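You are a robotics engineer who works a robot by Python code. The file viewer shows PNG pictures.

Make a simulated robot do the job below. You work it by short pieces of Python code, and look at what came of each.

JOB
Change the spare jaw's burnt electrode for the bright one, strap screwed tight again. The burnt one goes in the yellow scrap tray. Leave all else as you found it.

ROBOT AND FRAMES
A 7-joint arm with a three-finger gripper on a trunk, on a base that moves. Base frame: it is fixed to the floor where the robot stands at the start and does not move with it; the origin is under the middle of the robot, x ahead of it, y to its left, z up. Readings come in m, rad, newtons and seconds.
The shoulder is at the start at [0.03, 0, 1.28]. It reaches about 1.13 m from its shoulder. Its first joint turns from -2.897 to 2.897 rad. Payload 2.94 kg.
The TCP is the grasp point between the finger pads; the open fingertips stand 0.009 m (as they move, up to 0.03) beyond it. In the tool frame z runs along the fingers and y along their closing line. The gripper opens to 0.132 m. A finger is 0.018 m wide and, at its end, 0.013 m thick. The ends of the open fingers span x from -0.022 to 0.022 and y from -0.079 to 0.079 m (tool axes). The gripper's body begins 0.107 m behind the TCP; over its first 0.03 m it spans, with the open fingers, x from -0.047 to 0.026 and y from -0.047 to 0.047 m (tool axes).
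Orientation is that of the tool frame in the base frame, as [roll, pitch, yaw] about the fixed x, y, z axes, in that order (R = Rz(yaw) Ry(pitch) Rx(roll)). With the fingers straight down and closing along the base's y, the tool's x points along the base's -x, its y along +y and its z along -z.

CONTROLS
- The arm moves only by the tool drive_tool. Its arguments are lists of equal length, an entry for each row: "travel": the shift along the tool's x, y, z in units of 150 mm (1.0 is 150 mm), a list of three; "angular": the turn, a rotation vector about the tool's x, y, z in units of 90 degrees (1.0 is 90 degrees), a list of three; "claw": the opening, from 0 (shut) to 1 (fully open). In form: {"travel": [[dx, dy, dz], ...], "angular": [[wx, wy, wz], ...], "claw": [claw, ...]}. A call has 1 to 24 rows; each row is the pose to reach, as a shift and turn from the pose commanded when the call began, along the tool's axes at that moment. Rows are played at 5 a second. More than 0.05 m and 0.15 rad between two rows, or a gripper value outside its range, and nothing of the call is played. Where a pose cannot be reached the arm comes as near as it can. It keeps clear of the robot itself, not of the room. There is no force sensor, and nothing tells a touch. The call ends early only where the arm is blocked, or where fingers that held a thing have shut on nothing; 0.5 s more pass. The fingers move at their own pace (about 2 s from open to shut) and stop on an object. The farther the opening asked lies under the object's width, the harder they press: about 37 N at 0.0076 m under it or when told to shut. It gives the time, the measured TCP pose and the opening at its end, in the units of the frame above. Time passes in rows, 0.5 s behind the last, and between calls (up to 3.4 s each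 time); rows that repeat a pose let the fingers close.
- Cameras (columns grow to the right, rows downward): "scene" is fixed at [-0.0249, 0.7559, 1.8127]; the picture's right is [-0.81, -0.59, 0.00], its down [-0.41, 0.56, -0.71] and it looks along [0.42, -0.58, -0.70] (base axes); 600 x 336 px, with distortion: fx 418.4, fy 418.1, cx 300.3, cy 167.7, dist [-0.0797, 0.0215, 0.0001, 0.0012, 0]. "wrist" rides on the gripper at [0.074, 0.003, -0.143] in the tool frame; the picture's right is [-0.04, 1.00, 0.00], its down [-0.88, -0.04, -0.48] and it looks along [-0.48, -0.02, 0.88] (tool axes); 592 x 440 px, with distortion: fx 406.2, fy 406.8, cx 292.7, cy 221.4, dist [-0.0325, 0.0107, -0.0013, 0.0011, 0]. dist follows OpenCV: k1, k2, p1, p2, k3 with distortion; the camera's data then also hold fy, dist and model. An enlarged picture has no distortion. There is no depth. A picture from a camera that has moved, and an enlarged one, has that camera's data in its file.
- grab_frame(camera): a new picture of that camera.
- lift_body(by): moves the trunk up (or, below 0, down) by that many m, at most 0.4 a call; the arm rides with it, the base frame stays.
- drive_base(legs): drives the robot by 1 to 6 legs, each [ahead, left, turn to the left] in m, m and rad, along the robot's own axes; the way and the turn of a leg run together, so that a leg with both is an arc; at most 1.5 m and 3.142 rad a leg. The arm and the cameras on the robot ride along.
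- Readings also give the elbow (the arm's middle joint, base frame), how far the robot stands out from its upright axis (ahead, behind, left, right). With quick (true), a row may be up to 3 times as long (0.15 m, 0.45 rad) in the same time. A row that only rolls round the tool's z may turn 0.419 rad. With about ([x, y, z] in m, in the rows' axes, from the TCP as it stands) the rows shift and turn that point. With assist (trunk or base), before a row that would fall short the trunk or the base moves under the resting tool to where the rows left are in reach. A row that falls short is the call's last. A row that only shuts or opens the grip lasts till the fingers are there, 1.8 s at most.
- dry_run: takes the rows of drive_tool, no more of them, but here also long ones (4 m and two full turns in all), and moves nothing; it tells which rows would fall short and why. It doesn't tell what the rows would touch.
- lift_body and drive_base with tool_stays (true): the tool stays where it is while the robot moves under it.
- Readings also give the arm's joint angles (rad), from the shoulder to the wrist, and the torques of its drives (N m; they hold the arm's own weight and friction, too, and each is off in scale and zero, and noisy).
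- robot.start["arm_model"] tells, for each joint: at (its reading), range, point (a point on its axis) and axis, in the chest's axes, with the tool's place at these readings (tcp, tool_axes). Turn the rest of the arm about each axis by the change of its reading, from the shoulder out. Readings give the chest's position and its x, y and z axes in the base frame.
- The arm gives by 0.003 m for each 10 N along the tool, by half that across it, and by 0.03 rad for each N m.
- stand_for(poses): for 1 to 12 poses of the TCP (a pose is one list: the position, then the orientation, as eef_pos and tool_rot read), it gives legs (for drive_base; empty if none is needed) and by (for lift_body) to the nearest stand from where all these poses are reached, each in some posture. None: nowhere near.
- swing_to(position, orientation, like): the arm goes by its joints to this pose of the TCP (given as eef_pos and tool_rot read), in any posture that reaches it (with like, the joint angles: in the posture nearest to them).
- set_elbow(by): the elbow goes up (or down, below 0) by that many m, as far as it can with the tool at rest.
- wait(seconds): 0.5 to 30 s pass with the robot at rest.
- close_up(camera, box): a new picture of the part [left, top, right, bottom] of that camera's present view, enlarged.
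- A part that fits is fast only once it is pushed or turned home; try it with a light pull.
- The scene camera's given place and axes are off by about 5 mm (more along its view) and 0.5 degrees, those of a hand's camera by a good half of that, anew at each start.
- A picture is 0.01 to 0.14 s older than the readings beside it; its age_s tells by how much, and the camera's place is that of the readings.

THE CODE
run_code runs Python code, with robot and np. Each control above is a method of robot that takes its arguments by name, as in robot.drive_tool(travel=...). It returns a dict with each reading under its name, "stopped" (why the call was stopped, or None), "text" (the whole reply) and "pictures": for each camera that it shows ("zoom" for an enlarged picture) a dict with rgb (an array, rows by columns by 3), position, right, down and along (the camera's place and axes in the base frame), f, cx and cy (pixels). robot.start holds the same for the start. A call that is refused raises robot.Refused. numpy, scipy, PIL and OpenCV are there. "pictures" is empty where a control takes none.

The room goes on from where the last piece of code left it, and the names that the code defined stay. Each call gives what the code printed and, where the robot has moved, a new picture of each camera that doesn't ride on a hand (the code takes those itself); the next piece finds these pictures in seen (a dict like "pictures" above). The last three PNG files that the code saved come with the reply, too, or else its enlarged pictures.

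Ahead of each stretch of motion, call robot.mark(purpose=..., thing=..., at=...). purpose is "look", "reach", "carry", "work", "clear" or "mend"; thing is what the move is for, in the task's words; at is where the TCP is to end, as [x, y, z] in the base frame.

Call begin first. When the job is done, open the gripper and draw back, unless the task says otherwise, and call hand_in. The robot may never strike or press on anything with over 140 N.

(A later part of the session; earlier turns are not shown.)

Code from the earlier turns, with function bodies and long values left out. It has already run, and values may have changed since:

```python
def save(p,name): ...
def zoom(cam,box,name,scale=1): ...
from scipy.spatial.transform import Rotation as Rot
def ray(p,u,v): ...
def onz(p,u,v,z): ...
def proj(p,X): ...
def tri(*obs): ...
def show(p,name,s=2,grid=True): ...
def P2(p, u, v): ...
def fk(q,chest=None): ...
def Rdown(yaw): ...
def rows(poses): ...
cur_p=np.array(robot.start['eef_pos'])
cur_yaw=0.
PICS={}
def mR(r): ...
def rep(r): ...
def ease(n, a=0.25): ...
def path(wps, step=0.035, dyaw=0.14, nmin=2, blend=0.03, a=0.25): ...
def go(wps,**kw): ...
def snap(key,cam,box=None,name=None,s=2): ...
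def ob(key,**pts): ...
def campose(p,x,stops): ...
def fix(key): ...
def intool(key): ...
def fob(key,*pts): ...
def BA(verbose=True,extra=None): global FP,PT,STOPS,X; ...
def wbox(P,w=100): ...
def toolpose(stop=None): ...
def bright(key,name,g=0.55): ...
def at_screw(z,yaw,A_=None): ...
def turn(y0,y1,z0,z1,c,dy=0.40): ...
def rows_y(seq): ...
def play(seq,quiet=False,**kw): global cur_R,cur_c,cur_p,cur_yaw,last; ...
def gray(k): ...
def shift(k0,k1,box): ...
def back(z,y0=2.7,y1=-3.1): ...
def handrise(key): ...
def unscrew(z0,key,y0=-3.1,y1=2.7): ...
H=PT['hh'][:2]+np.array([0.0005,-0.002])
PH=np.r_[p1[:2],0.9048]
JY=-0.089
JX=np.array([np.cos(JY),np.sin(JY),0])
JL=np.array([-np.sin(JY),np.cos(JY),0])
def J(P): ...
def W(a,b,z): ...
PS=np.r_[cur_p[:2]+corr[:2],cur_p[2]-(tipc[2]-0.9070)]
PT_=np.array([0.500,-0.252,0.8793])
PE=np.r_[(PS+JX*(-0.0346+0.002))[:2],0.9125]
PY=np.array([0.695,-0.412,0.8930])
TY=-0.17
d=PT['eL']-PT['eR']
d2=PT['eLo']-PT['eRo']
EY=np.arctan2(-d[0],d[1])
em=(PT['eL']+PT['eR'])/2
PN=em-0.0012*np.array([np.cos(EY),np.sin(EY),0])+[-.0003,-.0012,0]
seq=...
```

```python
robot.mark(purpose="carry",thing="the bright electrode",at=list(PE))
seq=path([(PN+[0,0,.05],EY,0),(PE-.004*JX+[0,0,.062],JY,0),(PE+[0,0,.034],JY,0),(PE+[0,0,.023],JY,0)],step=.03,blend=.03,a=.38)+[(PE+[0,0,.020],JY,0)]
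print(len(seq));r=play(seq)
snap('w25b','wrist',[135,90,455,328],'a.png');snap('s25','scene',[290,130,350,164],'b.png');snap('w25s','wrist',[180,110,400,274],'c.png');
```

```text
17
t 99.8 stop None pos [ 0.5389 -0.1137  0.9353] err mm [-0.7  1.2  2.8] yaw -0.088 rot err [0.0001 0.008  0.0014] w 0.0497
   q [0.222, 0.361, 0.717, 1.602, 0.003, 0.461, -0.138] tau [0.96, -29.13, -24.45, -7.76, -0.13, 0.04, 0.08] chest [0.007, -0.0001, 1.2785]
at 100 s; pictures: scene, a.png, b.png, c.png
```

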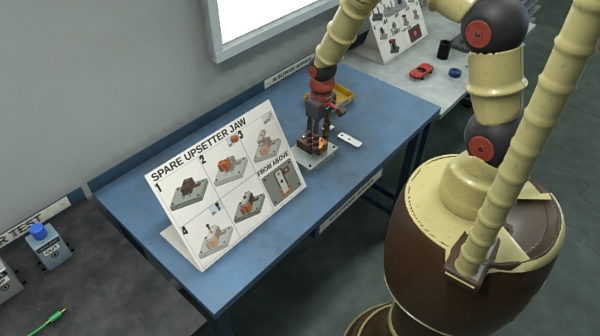

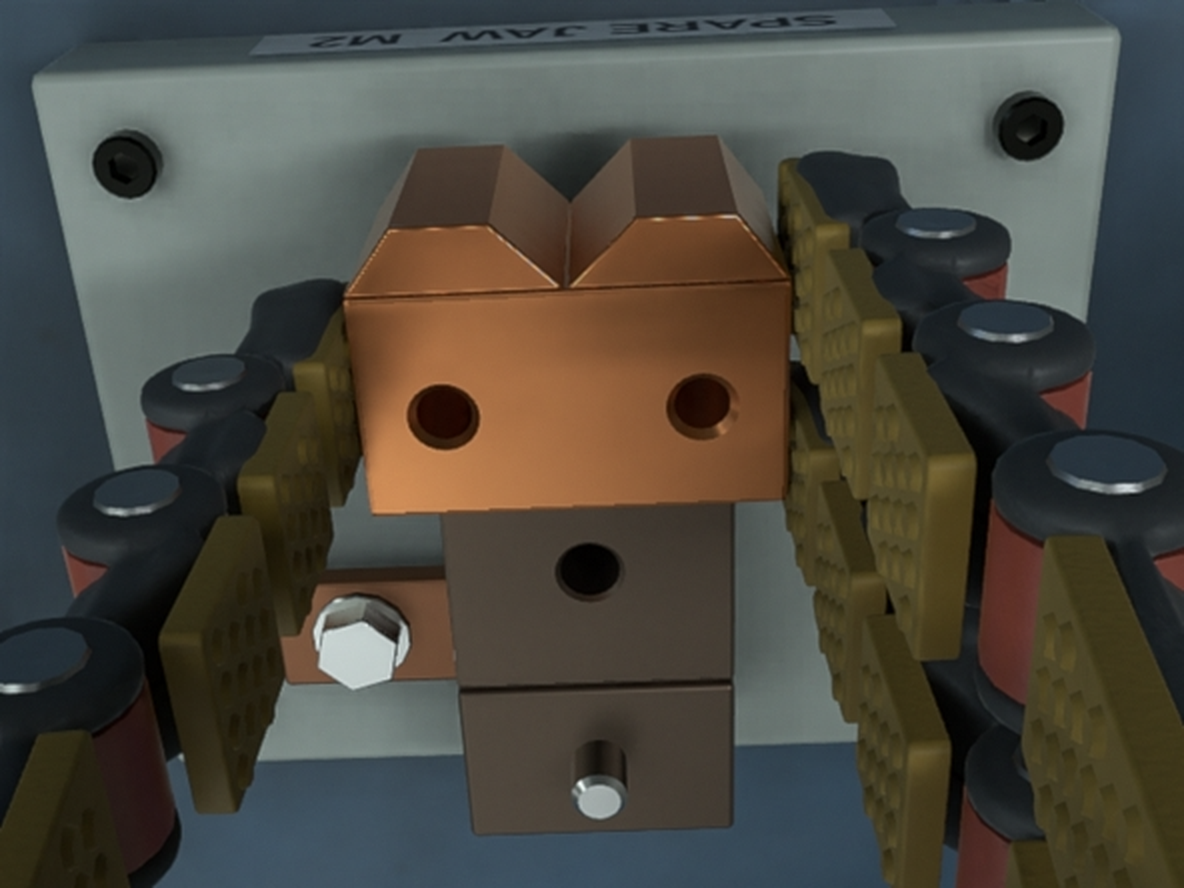

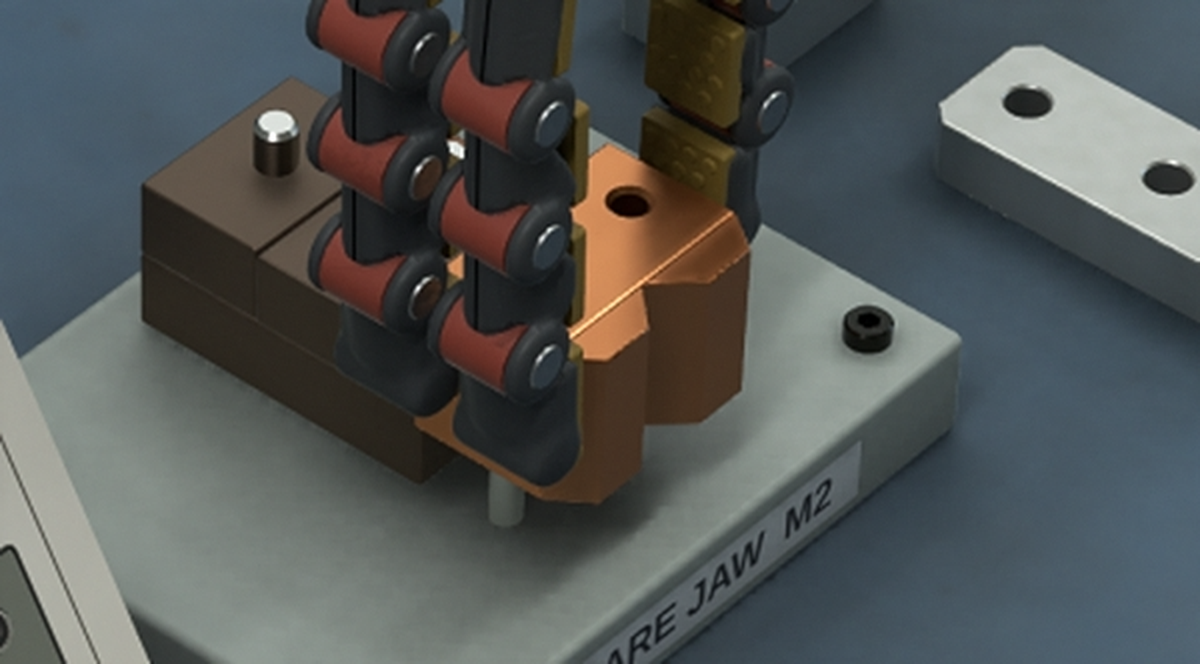

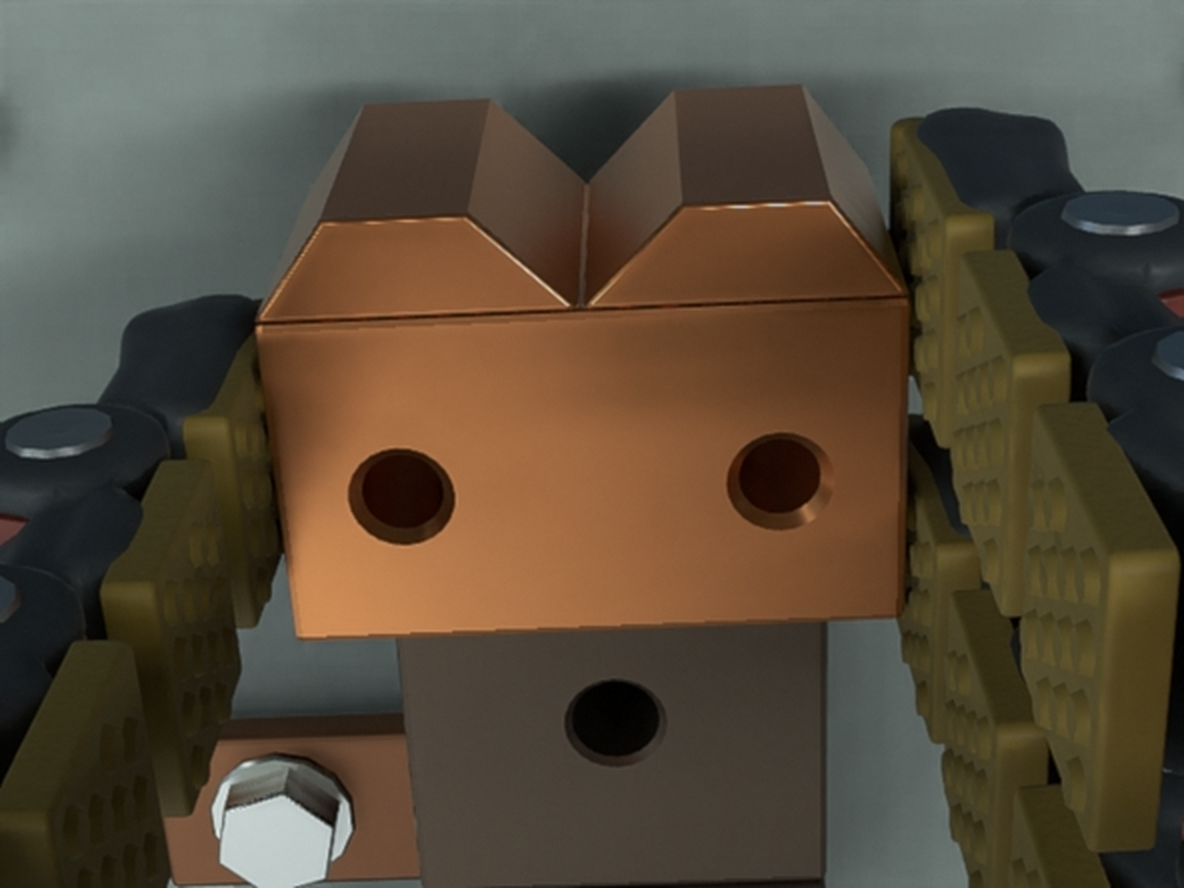

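```python
ob('w25b',bNR=(125,168),bNL=(1031,129),hx=(357,656),th=(589,572),pin=(599,802));ob('w25s',th=(615.5,723))
BA(False)
hR,e=tri(P2(fix('w25s'),402,496.5),P2(fix('s25'),630,201));print(J(hR),e)
hL=onz(*P2(fix('w25s'),780,481),hR[2]);print(J(hL))
for a,b in [((804,85),(599,504)),((364,104),(742,391)),((491,99),(699,423)),((675,91),(640,471))]:
    q,e=tri(P2(fix('w25s'),*a),P2(fix('s25'),*b));print('bottom',J(q),e)
print('old bottom',[J(onz(*P2(fix('w19s'),*a),.8712)) for a in [(805,85),(360,107),(490,100),(675,92)]])
print('old holes',J(PT['oR']),J(PT['oL']))
pt,Rt=toolpose();print(J(pt),Rot.from_matrix(Rt@Rdown(JY).T).as_rotvec())
pt0,Rt0=toolpose(PICS['w20b']['stop']);print(J(pt0),Rot.from_matrix(Rt0@Rdown(JY).T).as_rotvec())
```

```text
[-0.0335 -0.0154  0.9221] [0.0001, 0.0001]
[-0.0335  0.0145  0.9221]
bottom [-0.0564  0.0188  0.8902] [0.0001, 0.0001]
bottom [-0.0564 -0.0196  0.89  ] [0.0001, 0.0001]
bottom [-0.0562 -0.0084  0.89  ] [0.0001, 0.0001]
bottom [-0.0563  0.0076  0.8899] [0.0001, 0.0001]
old bottom [array([-0.0563,  0.0191,  0.8712]), array([-0.0562, -0.0194,  0.8712]), array([-0.0563, -0.0081,  0.8712]), array([-0.0562,  0.0079,  0.8712])]
old holes [-0.0332 -0.0153  0.9028] [-0.033   0.0147  0.9022]
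[-0.035  -0.0003  0.9344] [-0.0003  0.0069  0.0016]
[-0.0348 -0.0002  0.9146] [ 0.0029  0.002  -0.0022]
at 100 s; pictures: none, as the robot has not moved
```

```python
PE2=PE+0.00025*JL+0.0001*JX
robot.mark(purpose="work",thing="the bright electrode",at=list(PE2))
r=play([(PE2+[0,0,dz],JY,0.) for dz in (.018,.016,.014,.011,.007,.003,.0005,-.002)])
snap('w26b','wrist',[135,100,455,338],'a.png');snap('s26','scene',[290,130,350,164],'b.png');snap('w26s','wrist',[180,110,400,274]);
```

```text
t 101.5 stop None pos [ 0.5385 -0.113   0.9151] err mm [-1.2  1.7  4.6] yaw -0.090 rot err [-0.0009  0.0081 -0.0006] w 0.0497
   q [0.22, 0.4, 0.728, 1.58, -0.003, 0.435, -0.127] tau [2.21, -25.34, -22.37, -8.74, -0.42, -1.55, -0.09] chest [0.0052, 0.0015, 1.2795]
at 102 s; pictures: scene, a.png, b.png
```

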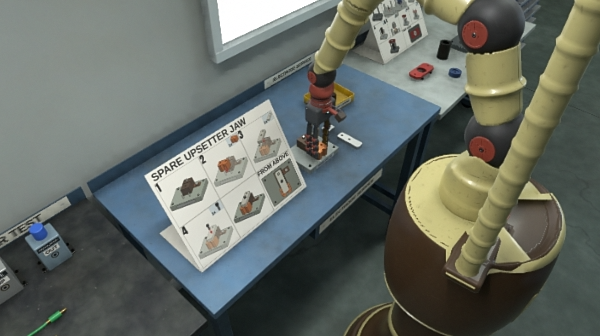

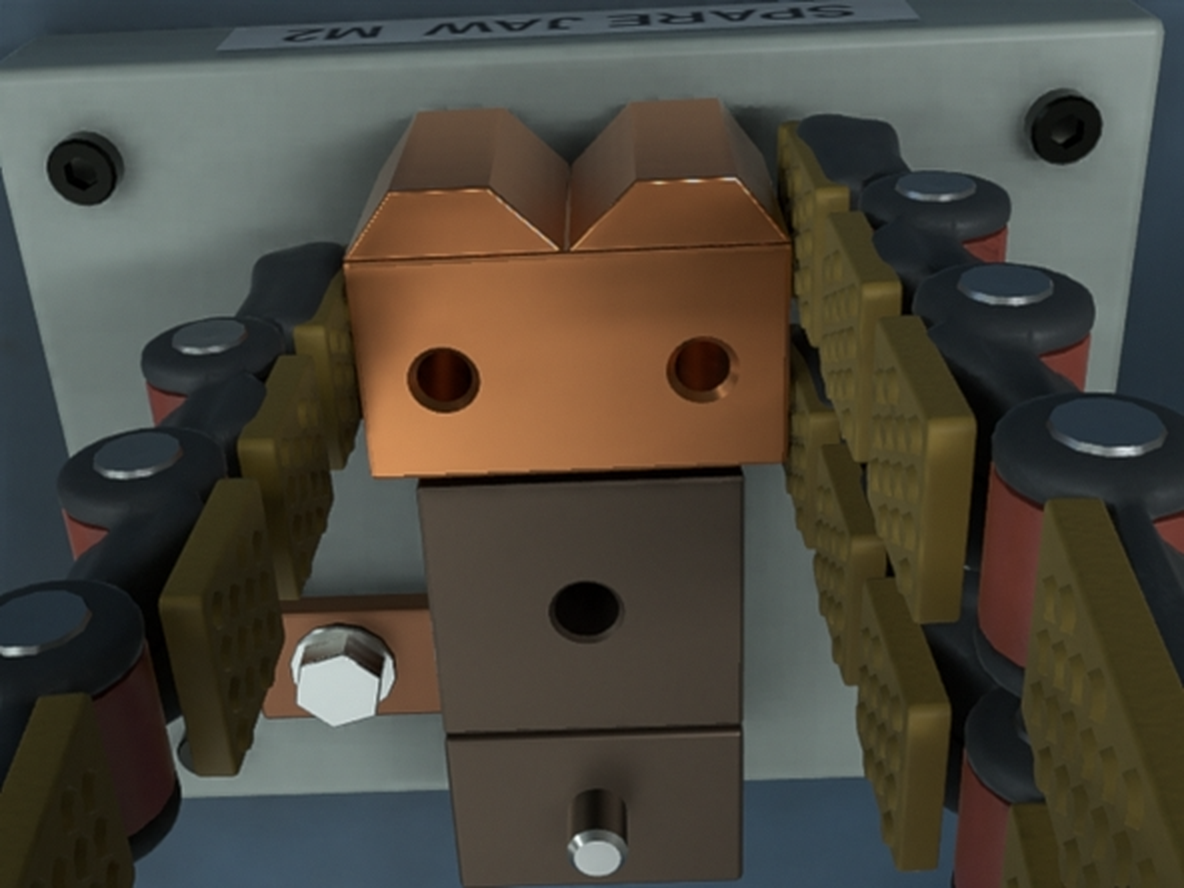

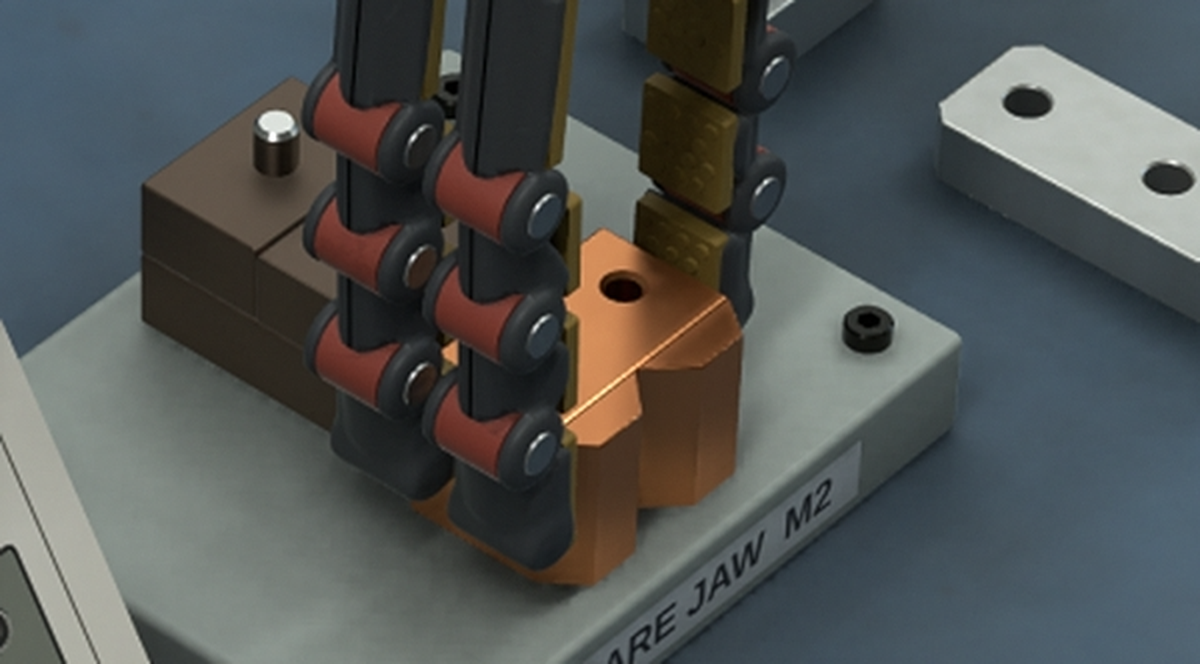

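```python
ob('w26b',bNR=(82,173),bNL=(1066,132),hx=(338,690),th=(586,611),pin=(598,859))
BA(False)
hR,e=tri(P2(fix('w26b'),443.5,379.5),P2(fix('s26'),622,286));print(J(hR),e)
for a,b in [((718,98),(593,584)),((417,111),(736,473)),((504,108),(693,505))]:
    q,e=tri(P2(fix('w26b'),*a),P2(fix('s26'),*b));print('bottom',J(q),e)
# old electrode's bottom corners from the first scene picture, mapped into this one
for uv in [(594,505),(692,427),(662,452)]:
    print(2*proj(fix('s26'),onz(*P2(fix('zj'),*uv),.871))+.5)
```

```text
[-0.0333 -0.0151  0.9029] [0.0002, 0.0002]
bottom [-0.0564  0.019   0.8717] [0.0, 0.0]
bottom [-0.0565 -0.0193  0.8712] [0.0001, 0.0001]
bottom [-0.0562 -0.0082  0.8712] [0.0001, 0.0001]
[591.1531 585.3342]
[735.1986 470.6857]
[691.1031 507.432 ]
at 102 s; pictures: none, as the robot has not moved
```

```python
robot.mark(purpose="clear",thing="the bright electrode",at=list(cur_p))
play([(cur_p,cur_yaw,0.48)],quiet=True)
robot.mark(purpose="reach",thing="the strap",at=list(PT_))
seq=path([(PE2+[0,0,.03],JY,.48),(PE2+[0,0,.055],JY,.48),(PT_+[0,0,.075],JY,.35),(PT_+[0,0,.025],JY,.35),(PT_+[0,0,.002],JY,.35)],step=.024,blend=.03,a=.38)+[(PT_,JY,.35)]
print(len(seq));r=play(seq)
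snap('w27s','wrist',[160,70,440,280],'a.png');snap('s27','scene',[285,115,375,170],'b.png');print(shift('w17s','w27s',(490,480,610,600)))
```

```text
16
t 106.8 stop None pos [ 0.4999 -0.249   0.8803] err mm [-0.1  3.   1. ] yaw -0.088 rot err [0.0021 0.0058 0.0014] w 0.0468
   q [0.49, 0.48, 0.738, 1.52, 0.002, 0.403, -0.405] tau [1.25, -28.46, -22.19, -6.57, -0.12, -0.03, -0.02] chest [0.0064, -0.0012, 1.2798]
(array([-1.9732, -0.6776]), 0.995964527130127)
at 107 s; pictures: scene, a.png, b.png
```

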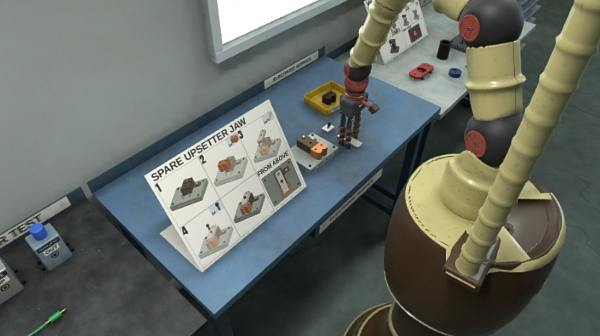

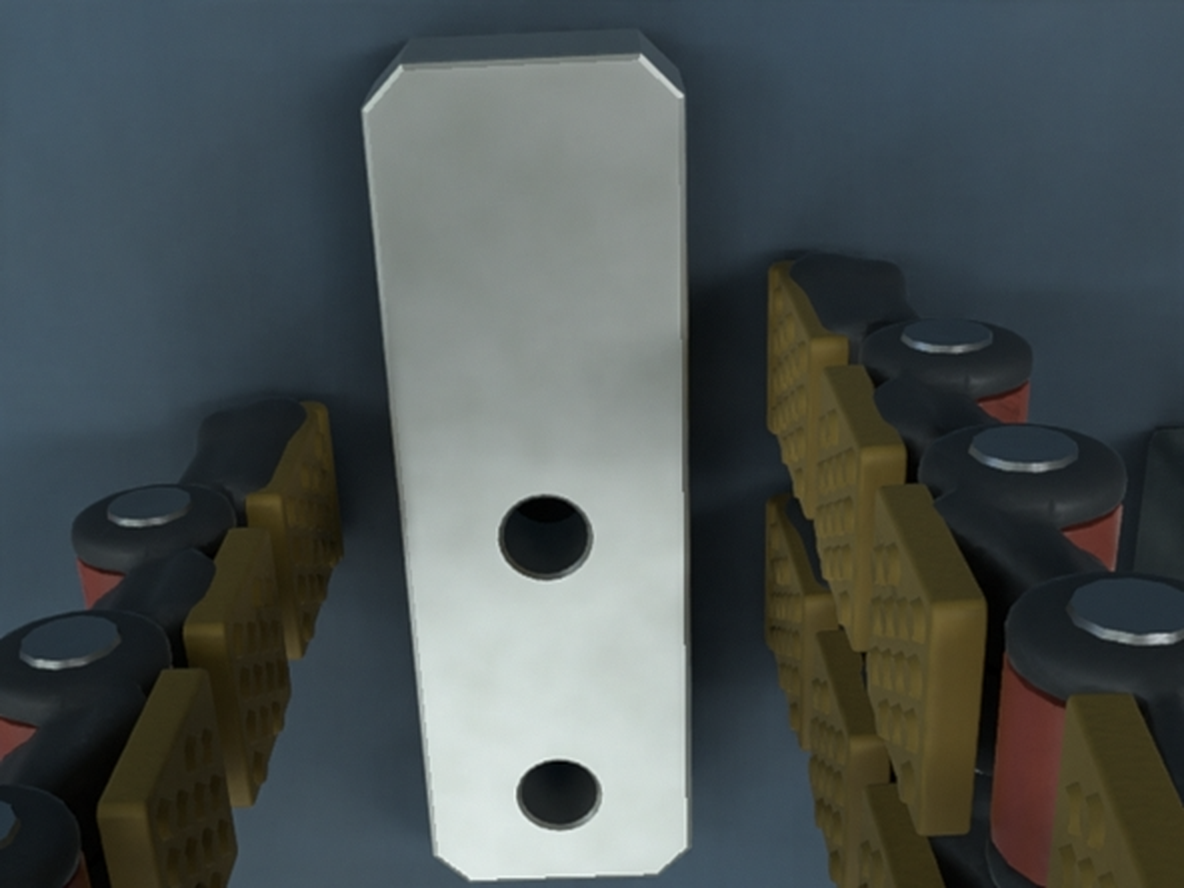

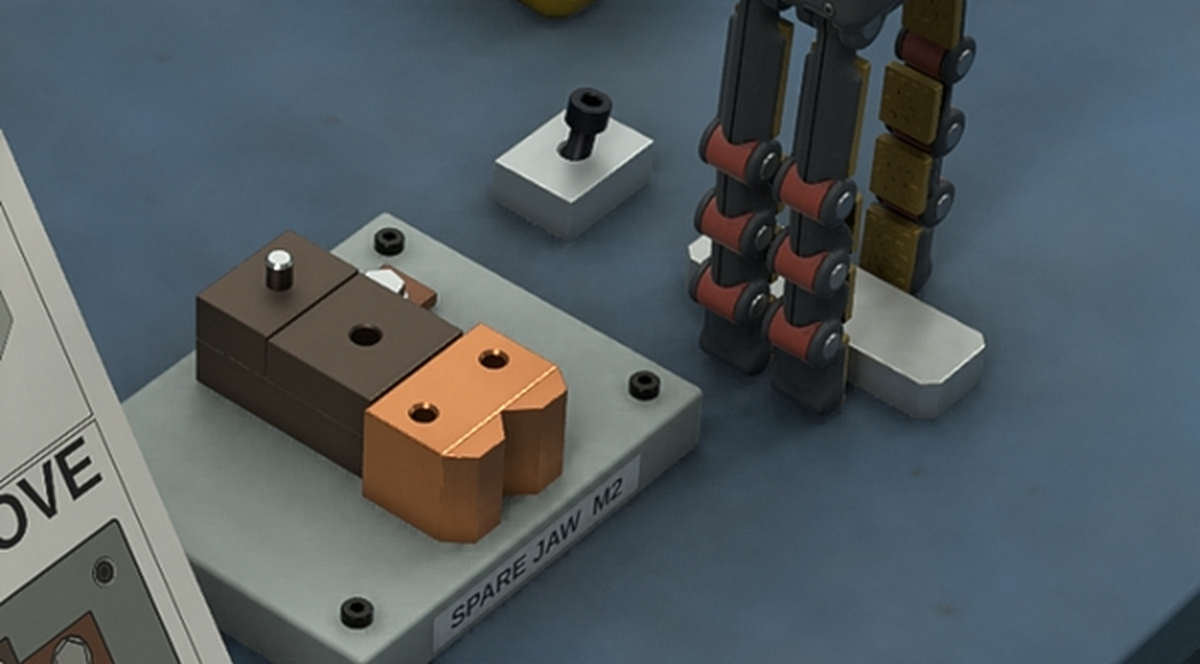

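```python
snap('w27h','wrist',[250,318,350,392]);snap('s27h','scene',[305,112,351,138])
robot.mark(purpose="reach",thing="the strap",at=list(PT_))
r=play([(PT_,JY,0.)])
assert 0.027<r['gripper_width']<0.033
robot.mark(purpose="carry",thing="the strap",at=list(PS))
seq=path([(np.r_[PT_[:2],.962],JY,0),(PS+[0,0,.040],JY,0),(PS+[0,0,.016],JY,0)],step=.024,blend=.03,a=.38)+[(PS+[0,0,.013],JY,0)]
print(len(seq));r=play(seq)
snap('w28b','wrist',[135,45,455,283],'a.png');snap('s28','scene',[290,124,350,158],'b.png');snap('w28s','wrist',[160,70,440,280],'c.png');print(shift('w17s','w28s',(490,480,610,600)),shift('w17s','w28s',(500,740,630,850)))
```

```text
t 107.9 stop None pos [ 0.4984 -0.2506  0.88  ] err mm [-1.6  1.4  0.7] yaw -0.088 rot err [-0.0033  0.0033  0.0014] w 0.03
   q [0.49, 0.478, 0.74, 1.524, -0.005, 0.396, -0.398] tau [1.22, -28.74, -22.3, -6.37, -0.09, 0.3, 0.08] chest [0.0064, -0.0013, 1.2798]
15
t 112.0 stop None pos [ 0.5714 -0.1168  0.9476] err mm [-0.7  1.   1.4] yaw -0.088 rot err [-0.0053  0.0035  0.0014] w 0.03
   q [0.211, 0.4, 0.677, 1.536, -0.007, 0.524, -0.117] tau [1.52, -29.29, -24.87, -8.82, -0.03, 0.09, -0.03] chest [0.0065, -0.0, 1.2793]
(array([ 0.0258, -1.3231]), 0.9909858107566833) (array([-0.6998, -1.5589]), 0.9846658706665039)
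at 112 s; pictures: scene, a.png, b.png, c.png
```

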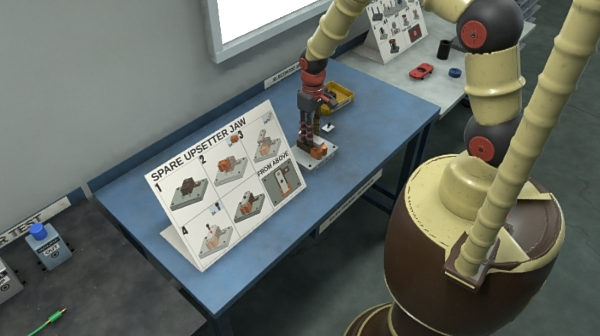

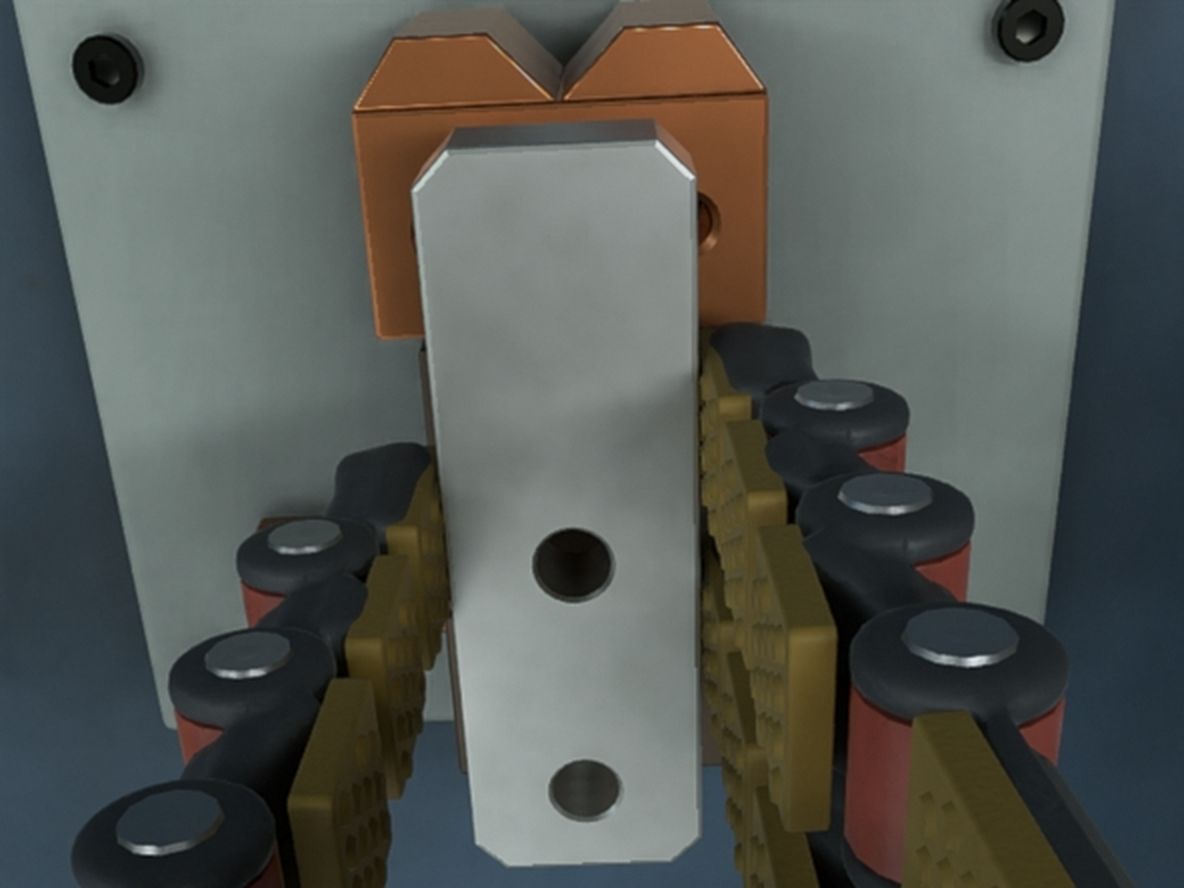

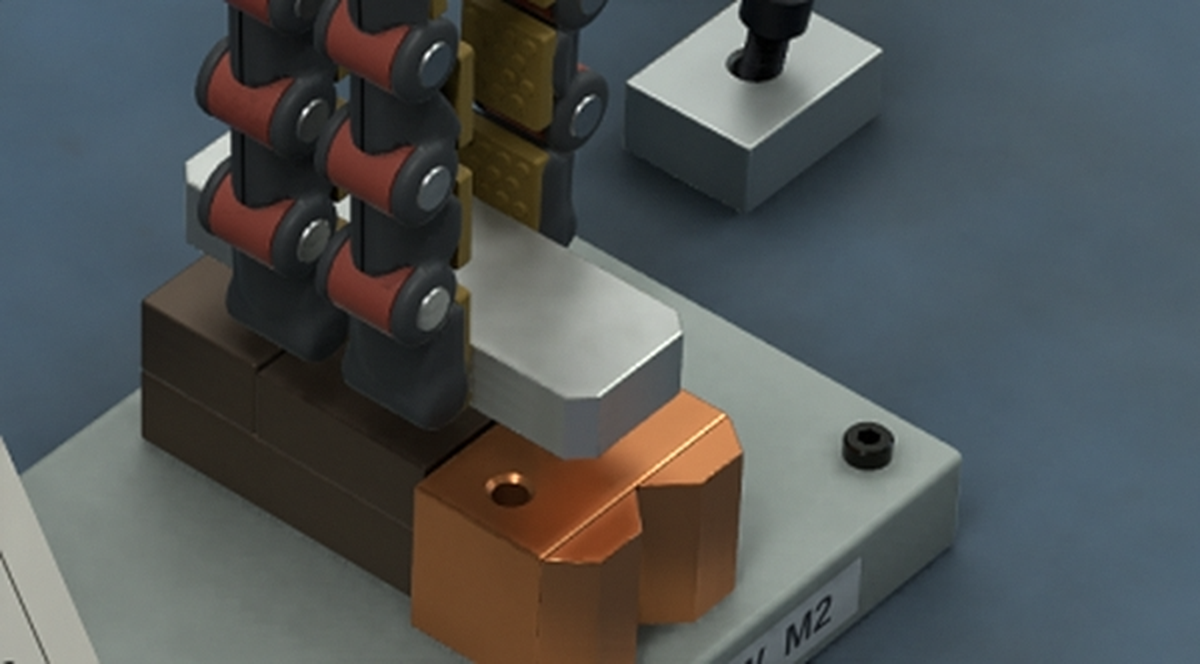

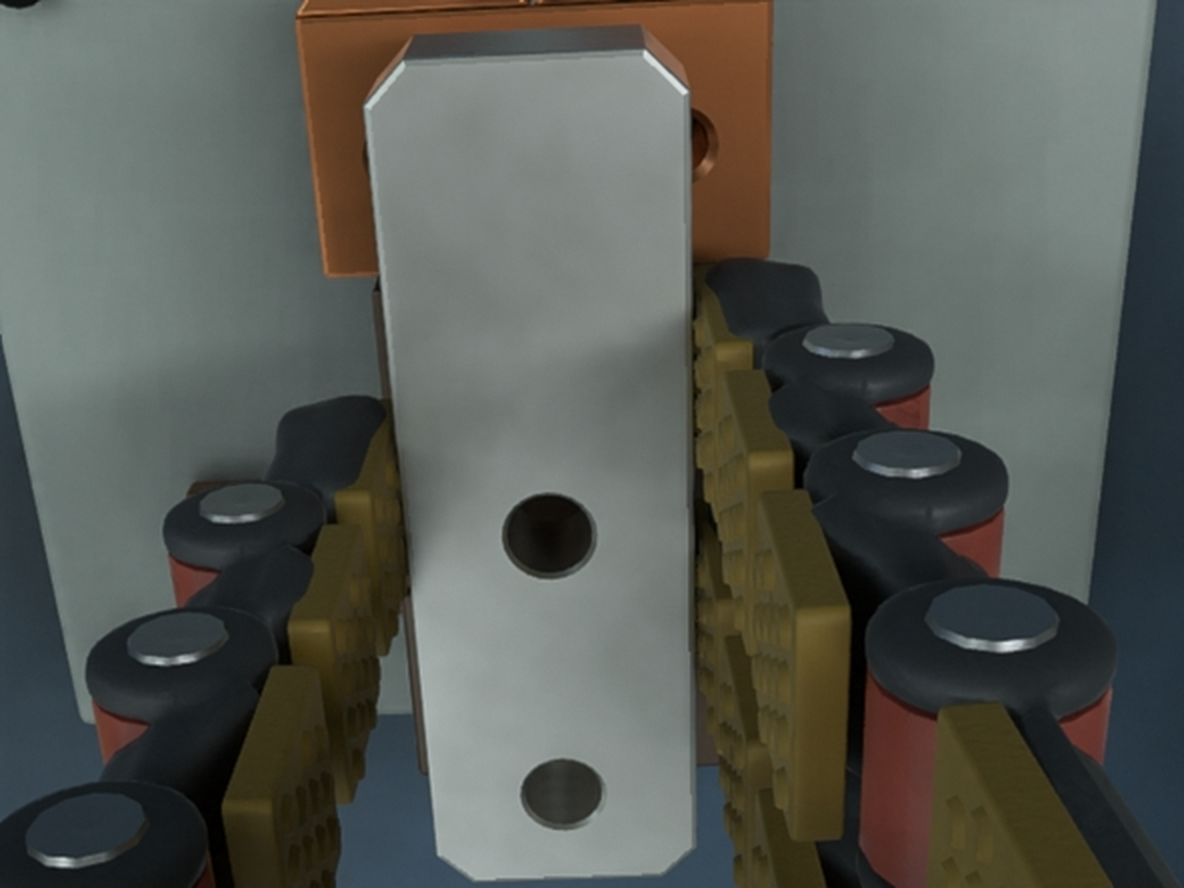

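```python
ob('w28b',bNR=(105,70),bNL=(1031,28),bodyFR=(461,773));ob('w25b',bodyFR=(473,835));ob('w21b',bodyFR=(485,794));ob('s22',bodyFR=(293,78))
BA(False)
zz=[]
for a,b in [((644,51),(599,398)),((406,62),(681,333))]:
    q,e=tri(P2(fix('w28s'),*a),P2(fix('s28'),*b));print('front corner',J(q),e);zz.append(q[2])
for a,b in [((642,53),(797,542)),((404,65),(903,458))]:
    q,e=tri(P2(fix('w16s'),*a),P2(fix('zk'),*b));print('old front corner',J(q),e)
z=np.mean(zz)
h1=onz(*P2(fix('w28s'),549.5,535.5),z);h2=onz(*P2(fix('w28s'),563.5,793.5),z);print(J(h1),J(h2),J(PT['th']),J(PT['pin']))
pt,Rt=toolpose();print(J(pt),Rot.from_matrix(Rt@Rdown(JY).T).as_rotvec())
```

```text
front corner [-0.0479  0.0105  0.9291] [0.0001, 0.0001]
front corner [-0.0479 -0.0111  0.9295] [0.0, 0.0]
old front corner [-0.0477  0.0108  0.917 ] [0.0001, 0.0001]
old front corner [-0.0477 -0.0107  0.9172] [0.0, 0.0]
[-0.     -0.0004  0.9293] [ 0.0321 -0.0003  0.9293] [ 0.0001 -0.0001  0.9023] [ 0.0322 -0.      0.9123]
[-0.0024 -0.0001  0.9471] [-0.0041  0.0031  0.0018]
at 112 s; pictures: none, as the robot has not moved
```

```python
PS2=PS+0.0003*JL+0.0001*JX
robot.mark(purpose="carry",thing="the strap",at=list(PS2))
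r=play([(PS2+[0,0,dz],JY,0.) for dz in (.011,.009,.007,.004,.001,-.001)])
snap('w29b','wrist',[135,45,455,283],'a.png');snap('s29','scene',[290,124,350,158],'b.png');snap('w29s','wrist',[160,70,440,280]);bright('w27h','c.png')
```

```text
t 113.5 stop None pos [ 0.5724 -0.1164  0.9343] err mm [0.2 1.1 2.1] yaw -0.088 rot err [-0.0053  0.0035  0.0014] w 0.03
   q [0.209, 0.422, 0.684, 1.522, -0.007, 0.506, -0.115] tau [1.25, -28.16, -24.02, -8.19, 0.0, 0.1, -0.03] chest [0.0064, -0.0002, 1.2793]
at 114 s; pictures: scene, a.png, b.png, c.png
```

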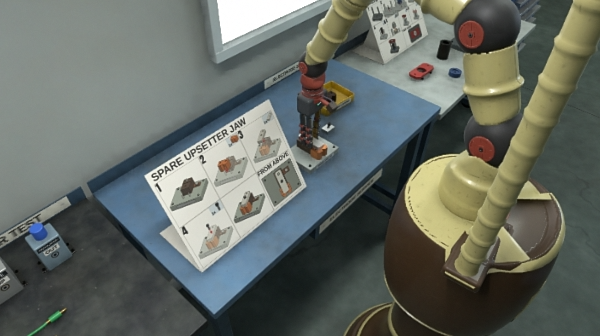

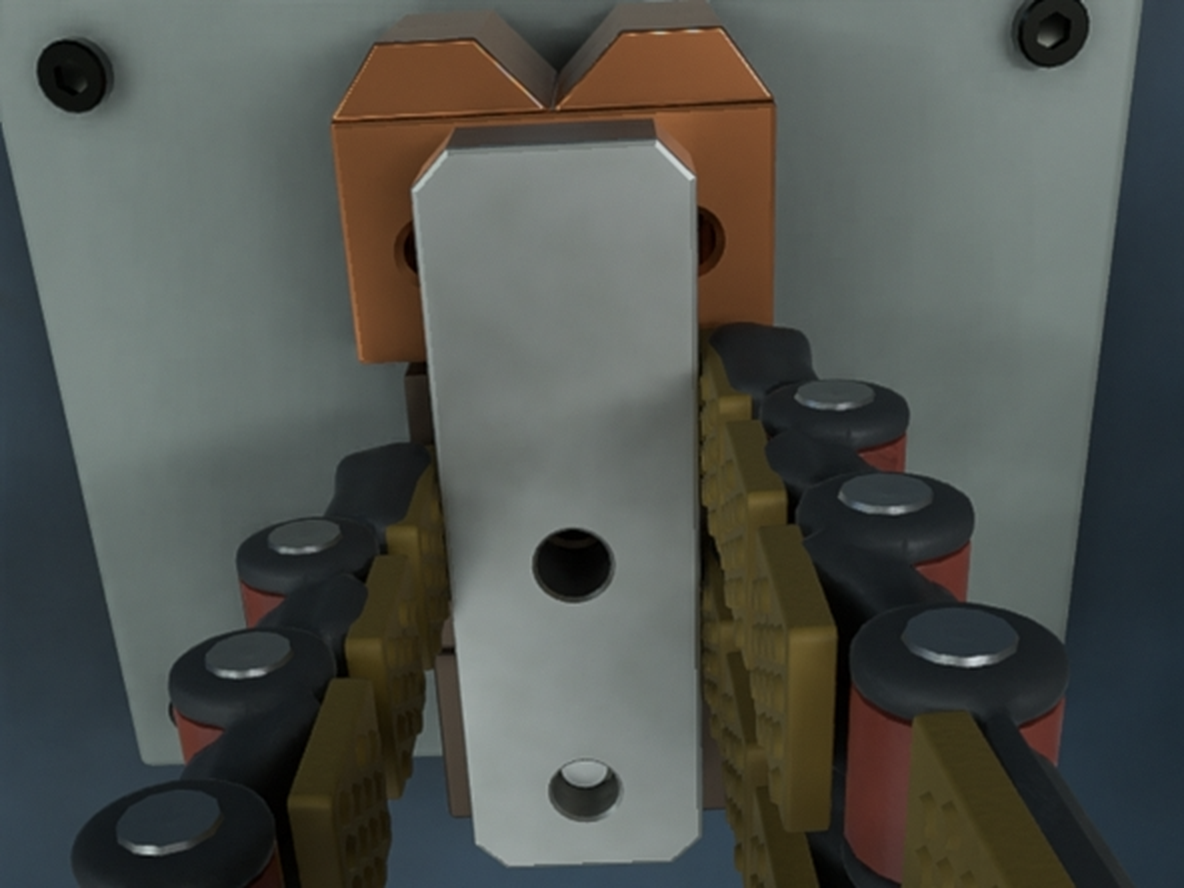

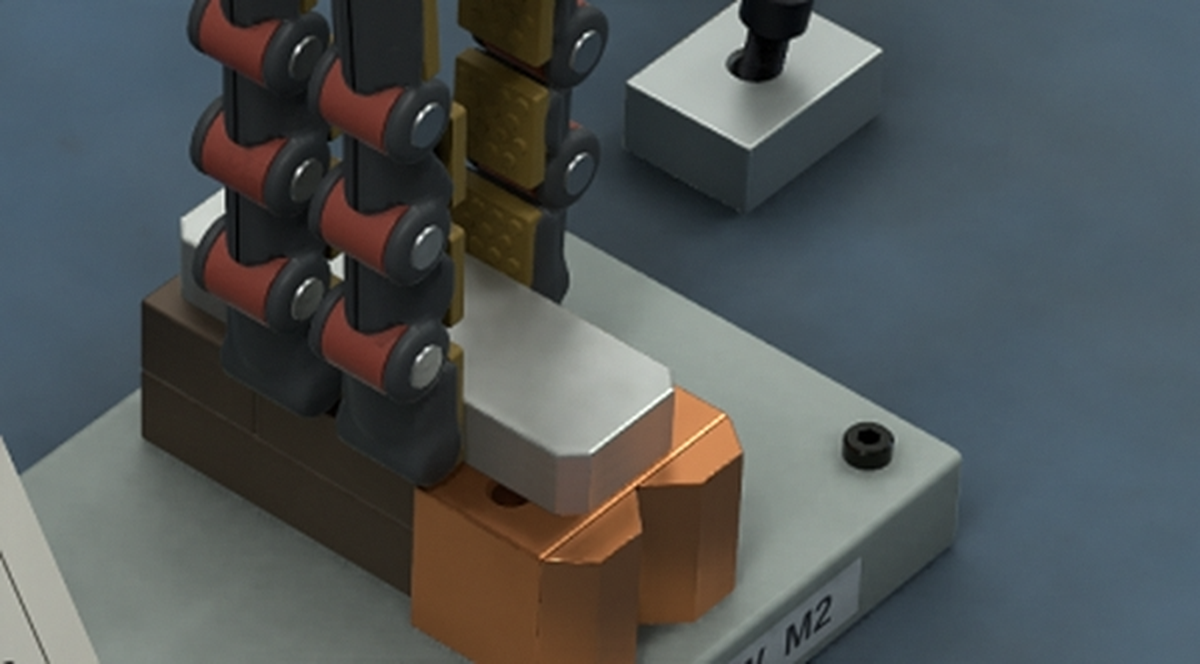

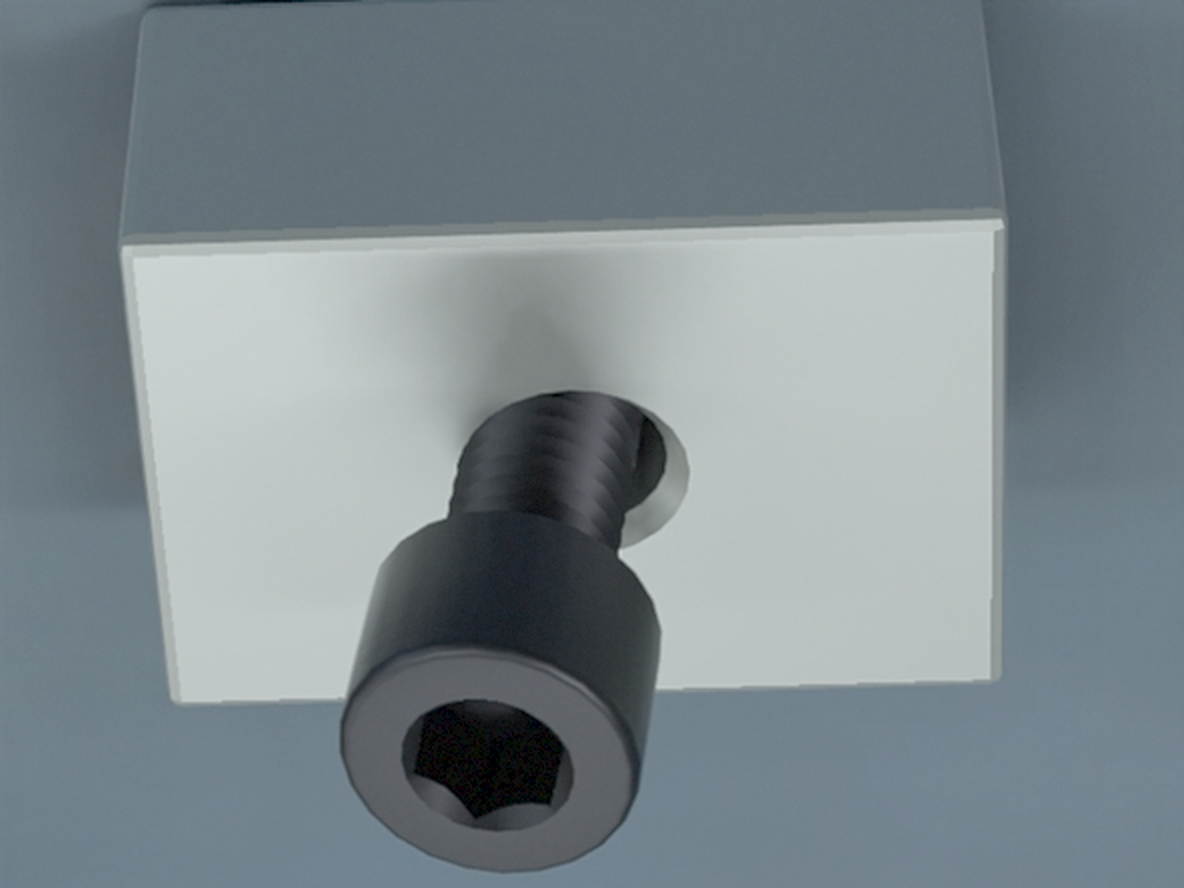

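```python
ob('w29b',bNR=(71,77),bNL=(1053,31),bodyFR=(450,817));ob('w27h',hNL=(1003,220),hFL=(1000,680))
BA(False)
for a,b in [((644,51),(590,454)),((406,62),(673,390))]:
    q,e=tri(P2(fix('w29s'),*a),P2(fix('s29'),*b));print('front corner',J(q),e)
print(J(onz(*P2(fix('w29s'),549.5,535.5),q[2])))
hd,e=tri(P2(fix('w27h'),488,764),P2(fix('s27'),590,101),P2(fix('w19'),87,613));print('head',hd,e,hd-PT['hh'])
for uv in [(478,819),(551,805),(416,775),(561,751)]:
    d=onz(*P2(fix('w27h'),*uv),hd[2])-onz(*P2(fix('w27h'),488,764),hd[2]);print(np.arctan2(d[1],d[0]),np.linalg.norm(d))
print('offset used at rest',PH,PT['hh'])
bright('s27h','a.png',.6)
```

```text
front corner [-0.047   0.011   0.9165] [0.0, 0.0]
front corner [-0.0471 -0.0106  0.9167] [0.0001, 0.0001]
[0.0006 0.0001 0.9167]
head [ 0.5952 -0.262   0.8833] [0.0001, 0.0002, 0.0003] [-0.0024 -0.0035  0.0177]
-0.26201191761019554 0.0034519521270170482
0.6829044121413657 0.0037039475046988916
-1.4840789704189703 0.0031603668943264115
1.6919848285486108 0.0032198393309549253
offset used at rest [ 0.5984 -0.2589  0.9048] [ 0.5976 -0.2585  0.8657]
at 114 s; pictures: a.png
```

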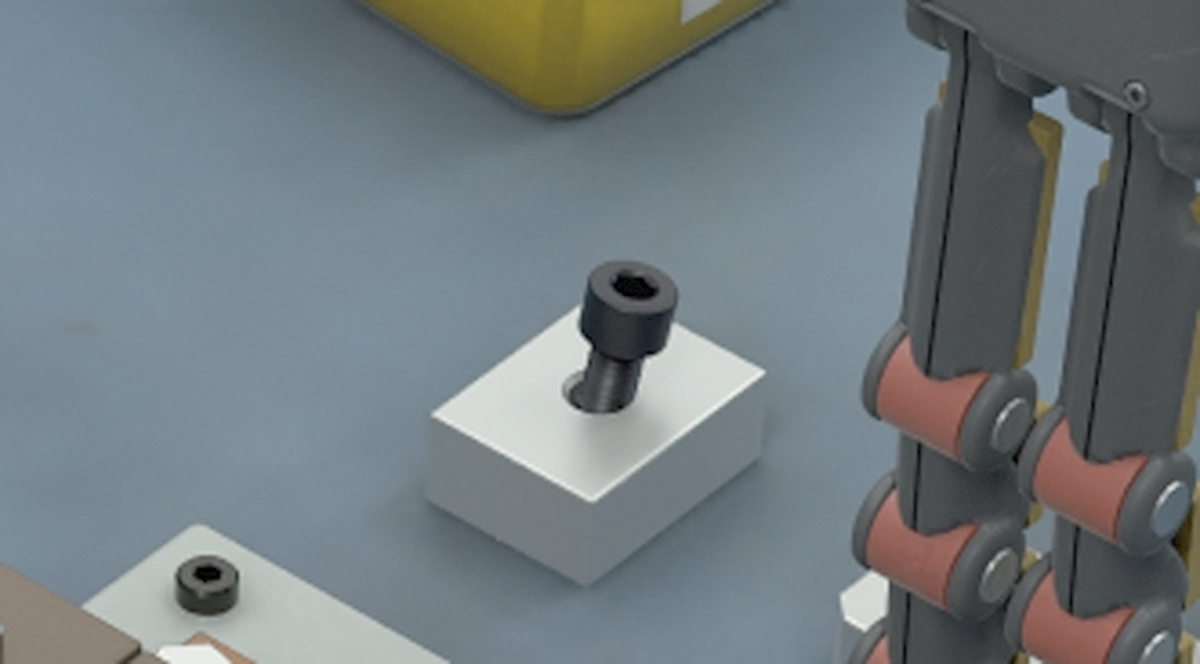

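```python
PS3=PS2-0.0004*JX+[0,0,.0002]
robot.mark(purpose="clear",thing="the strap",at=list(PS3))
play([(PS3,JY,0.),(PS3,JY,0.32)],quiet=True)
snap('w30b','wrist',[135,45,455,283])
H2=H+[-.0003,.0003];SY=-0.42
PG=at_screw(0.9023,SY,H2)
robot.mark(purpose="reach",thing="the strap's screw",at=list(PG))
seq=path([(PS3+[0,0,.022],JY,.32),(PS3+[0,0,.04],JY,.32),(PG+[0,0,.06],SY,.25),(PG+[0,0,.02],SY,.25),(PG+[0,0,.002],SY,.25)],step=.022,blend=.025,a=.38)+[(PG,SY,.25)]
print(len(seq));r=play(seq)
snap('w31s','wrist',[215,100,375,219]);bright('w31s','a.png');snap('s31','scene',[290,112,370,160],'b.png');snap('s31k','scene',[292,126,332,152],'c.png');
```

```text
16
t 118.7 stop None pos [ 0.5962 -0.2587  0.9033] err mm [-0.8  2.1  1. ] yaw -0.414 rot err [ 0.0024 -0.001   0.0064] w 0.032
   q [0.431, 0.614, 0.618, 1.321, 0.005, 0.581, -0.021] tau [1.04, -33.36, -24.86, -8.15, -0.21, -0.13, 0.02] chest [0.0071, -0.0013, 1.2791]
at 119 s; pictures: scene, a.png, b.png, c.png
```

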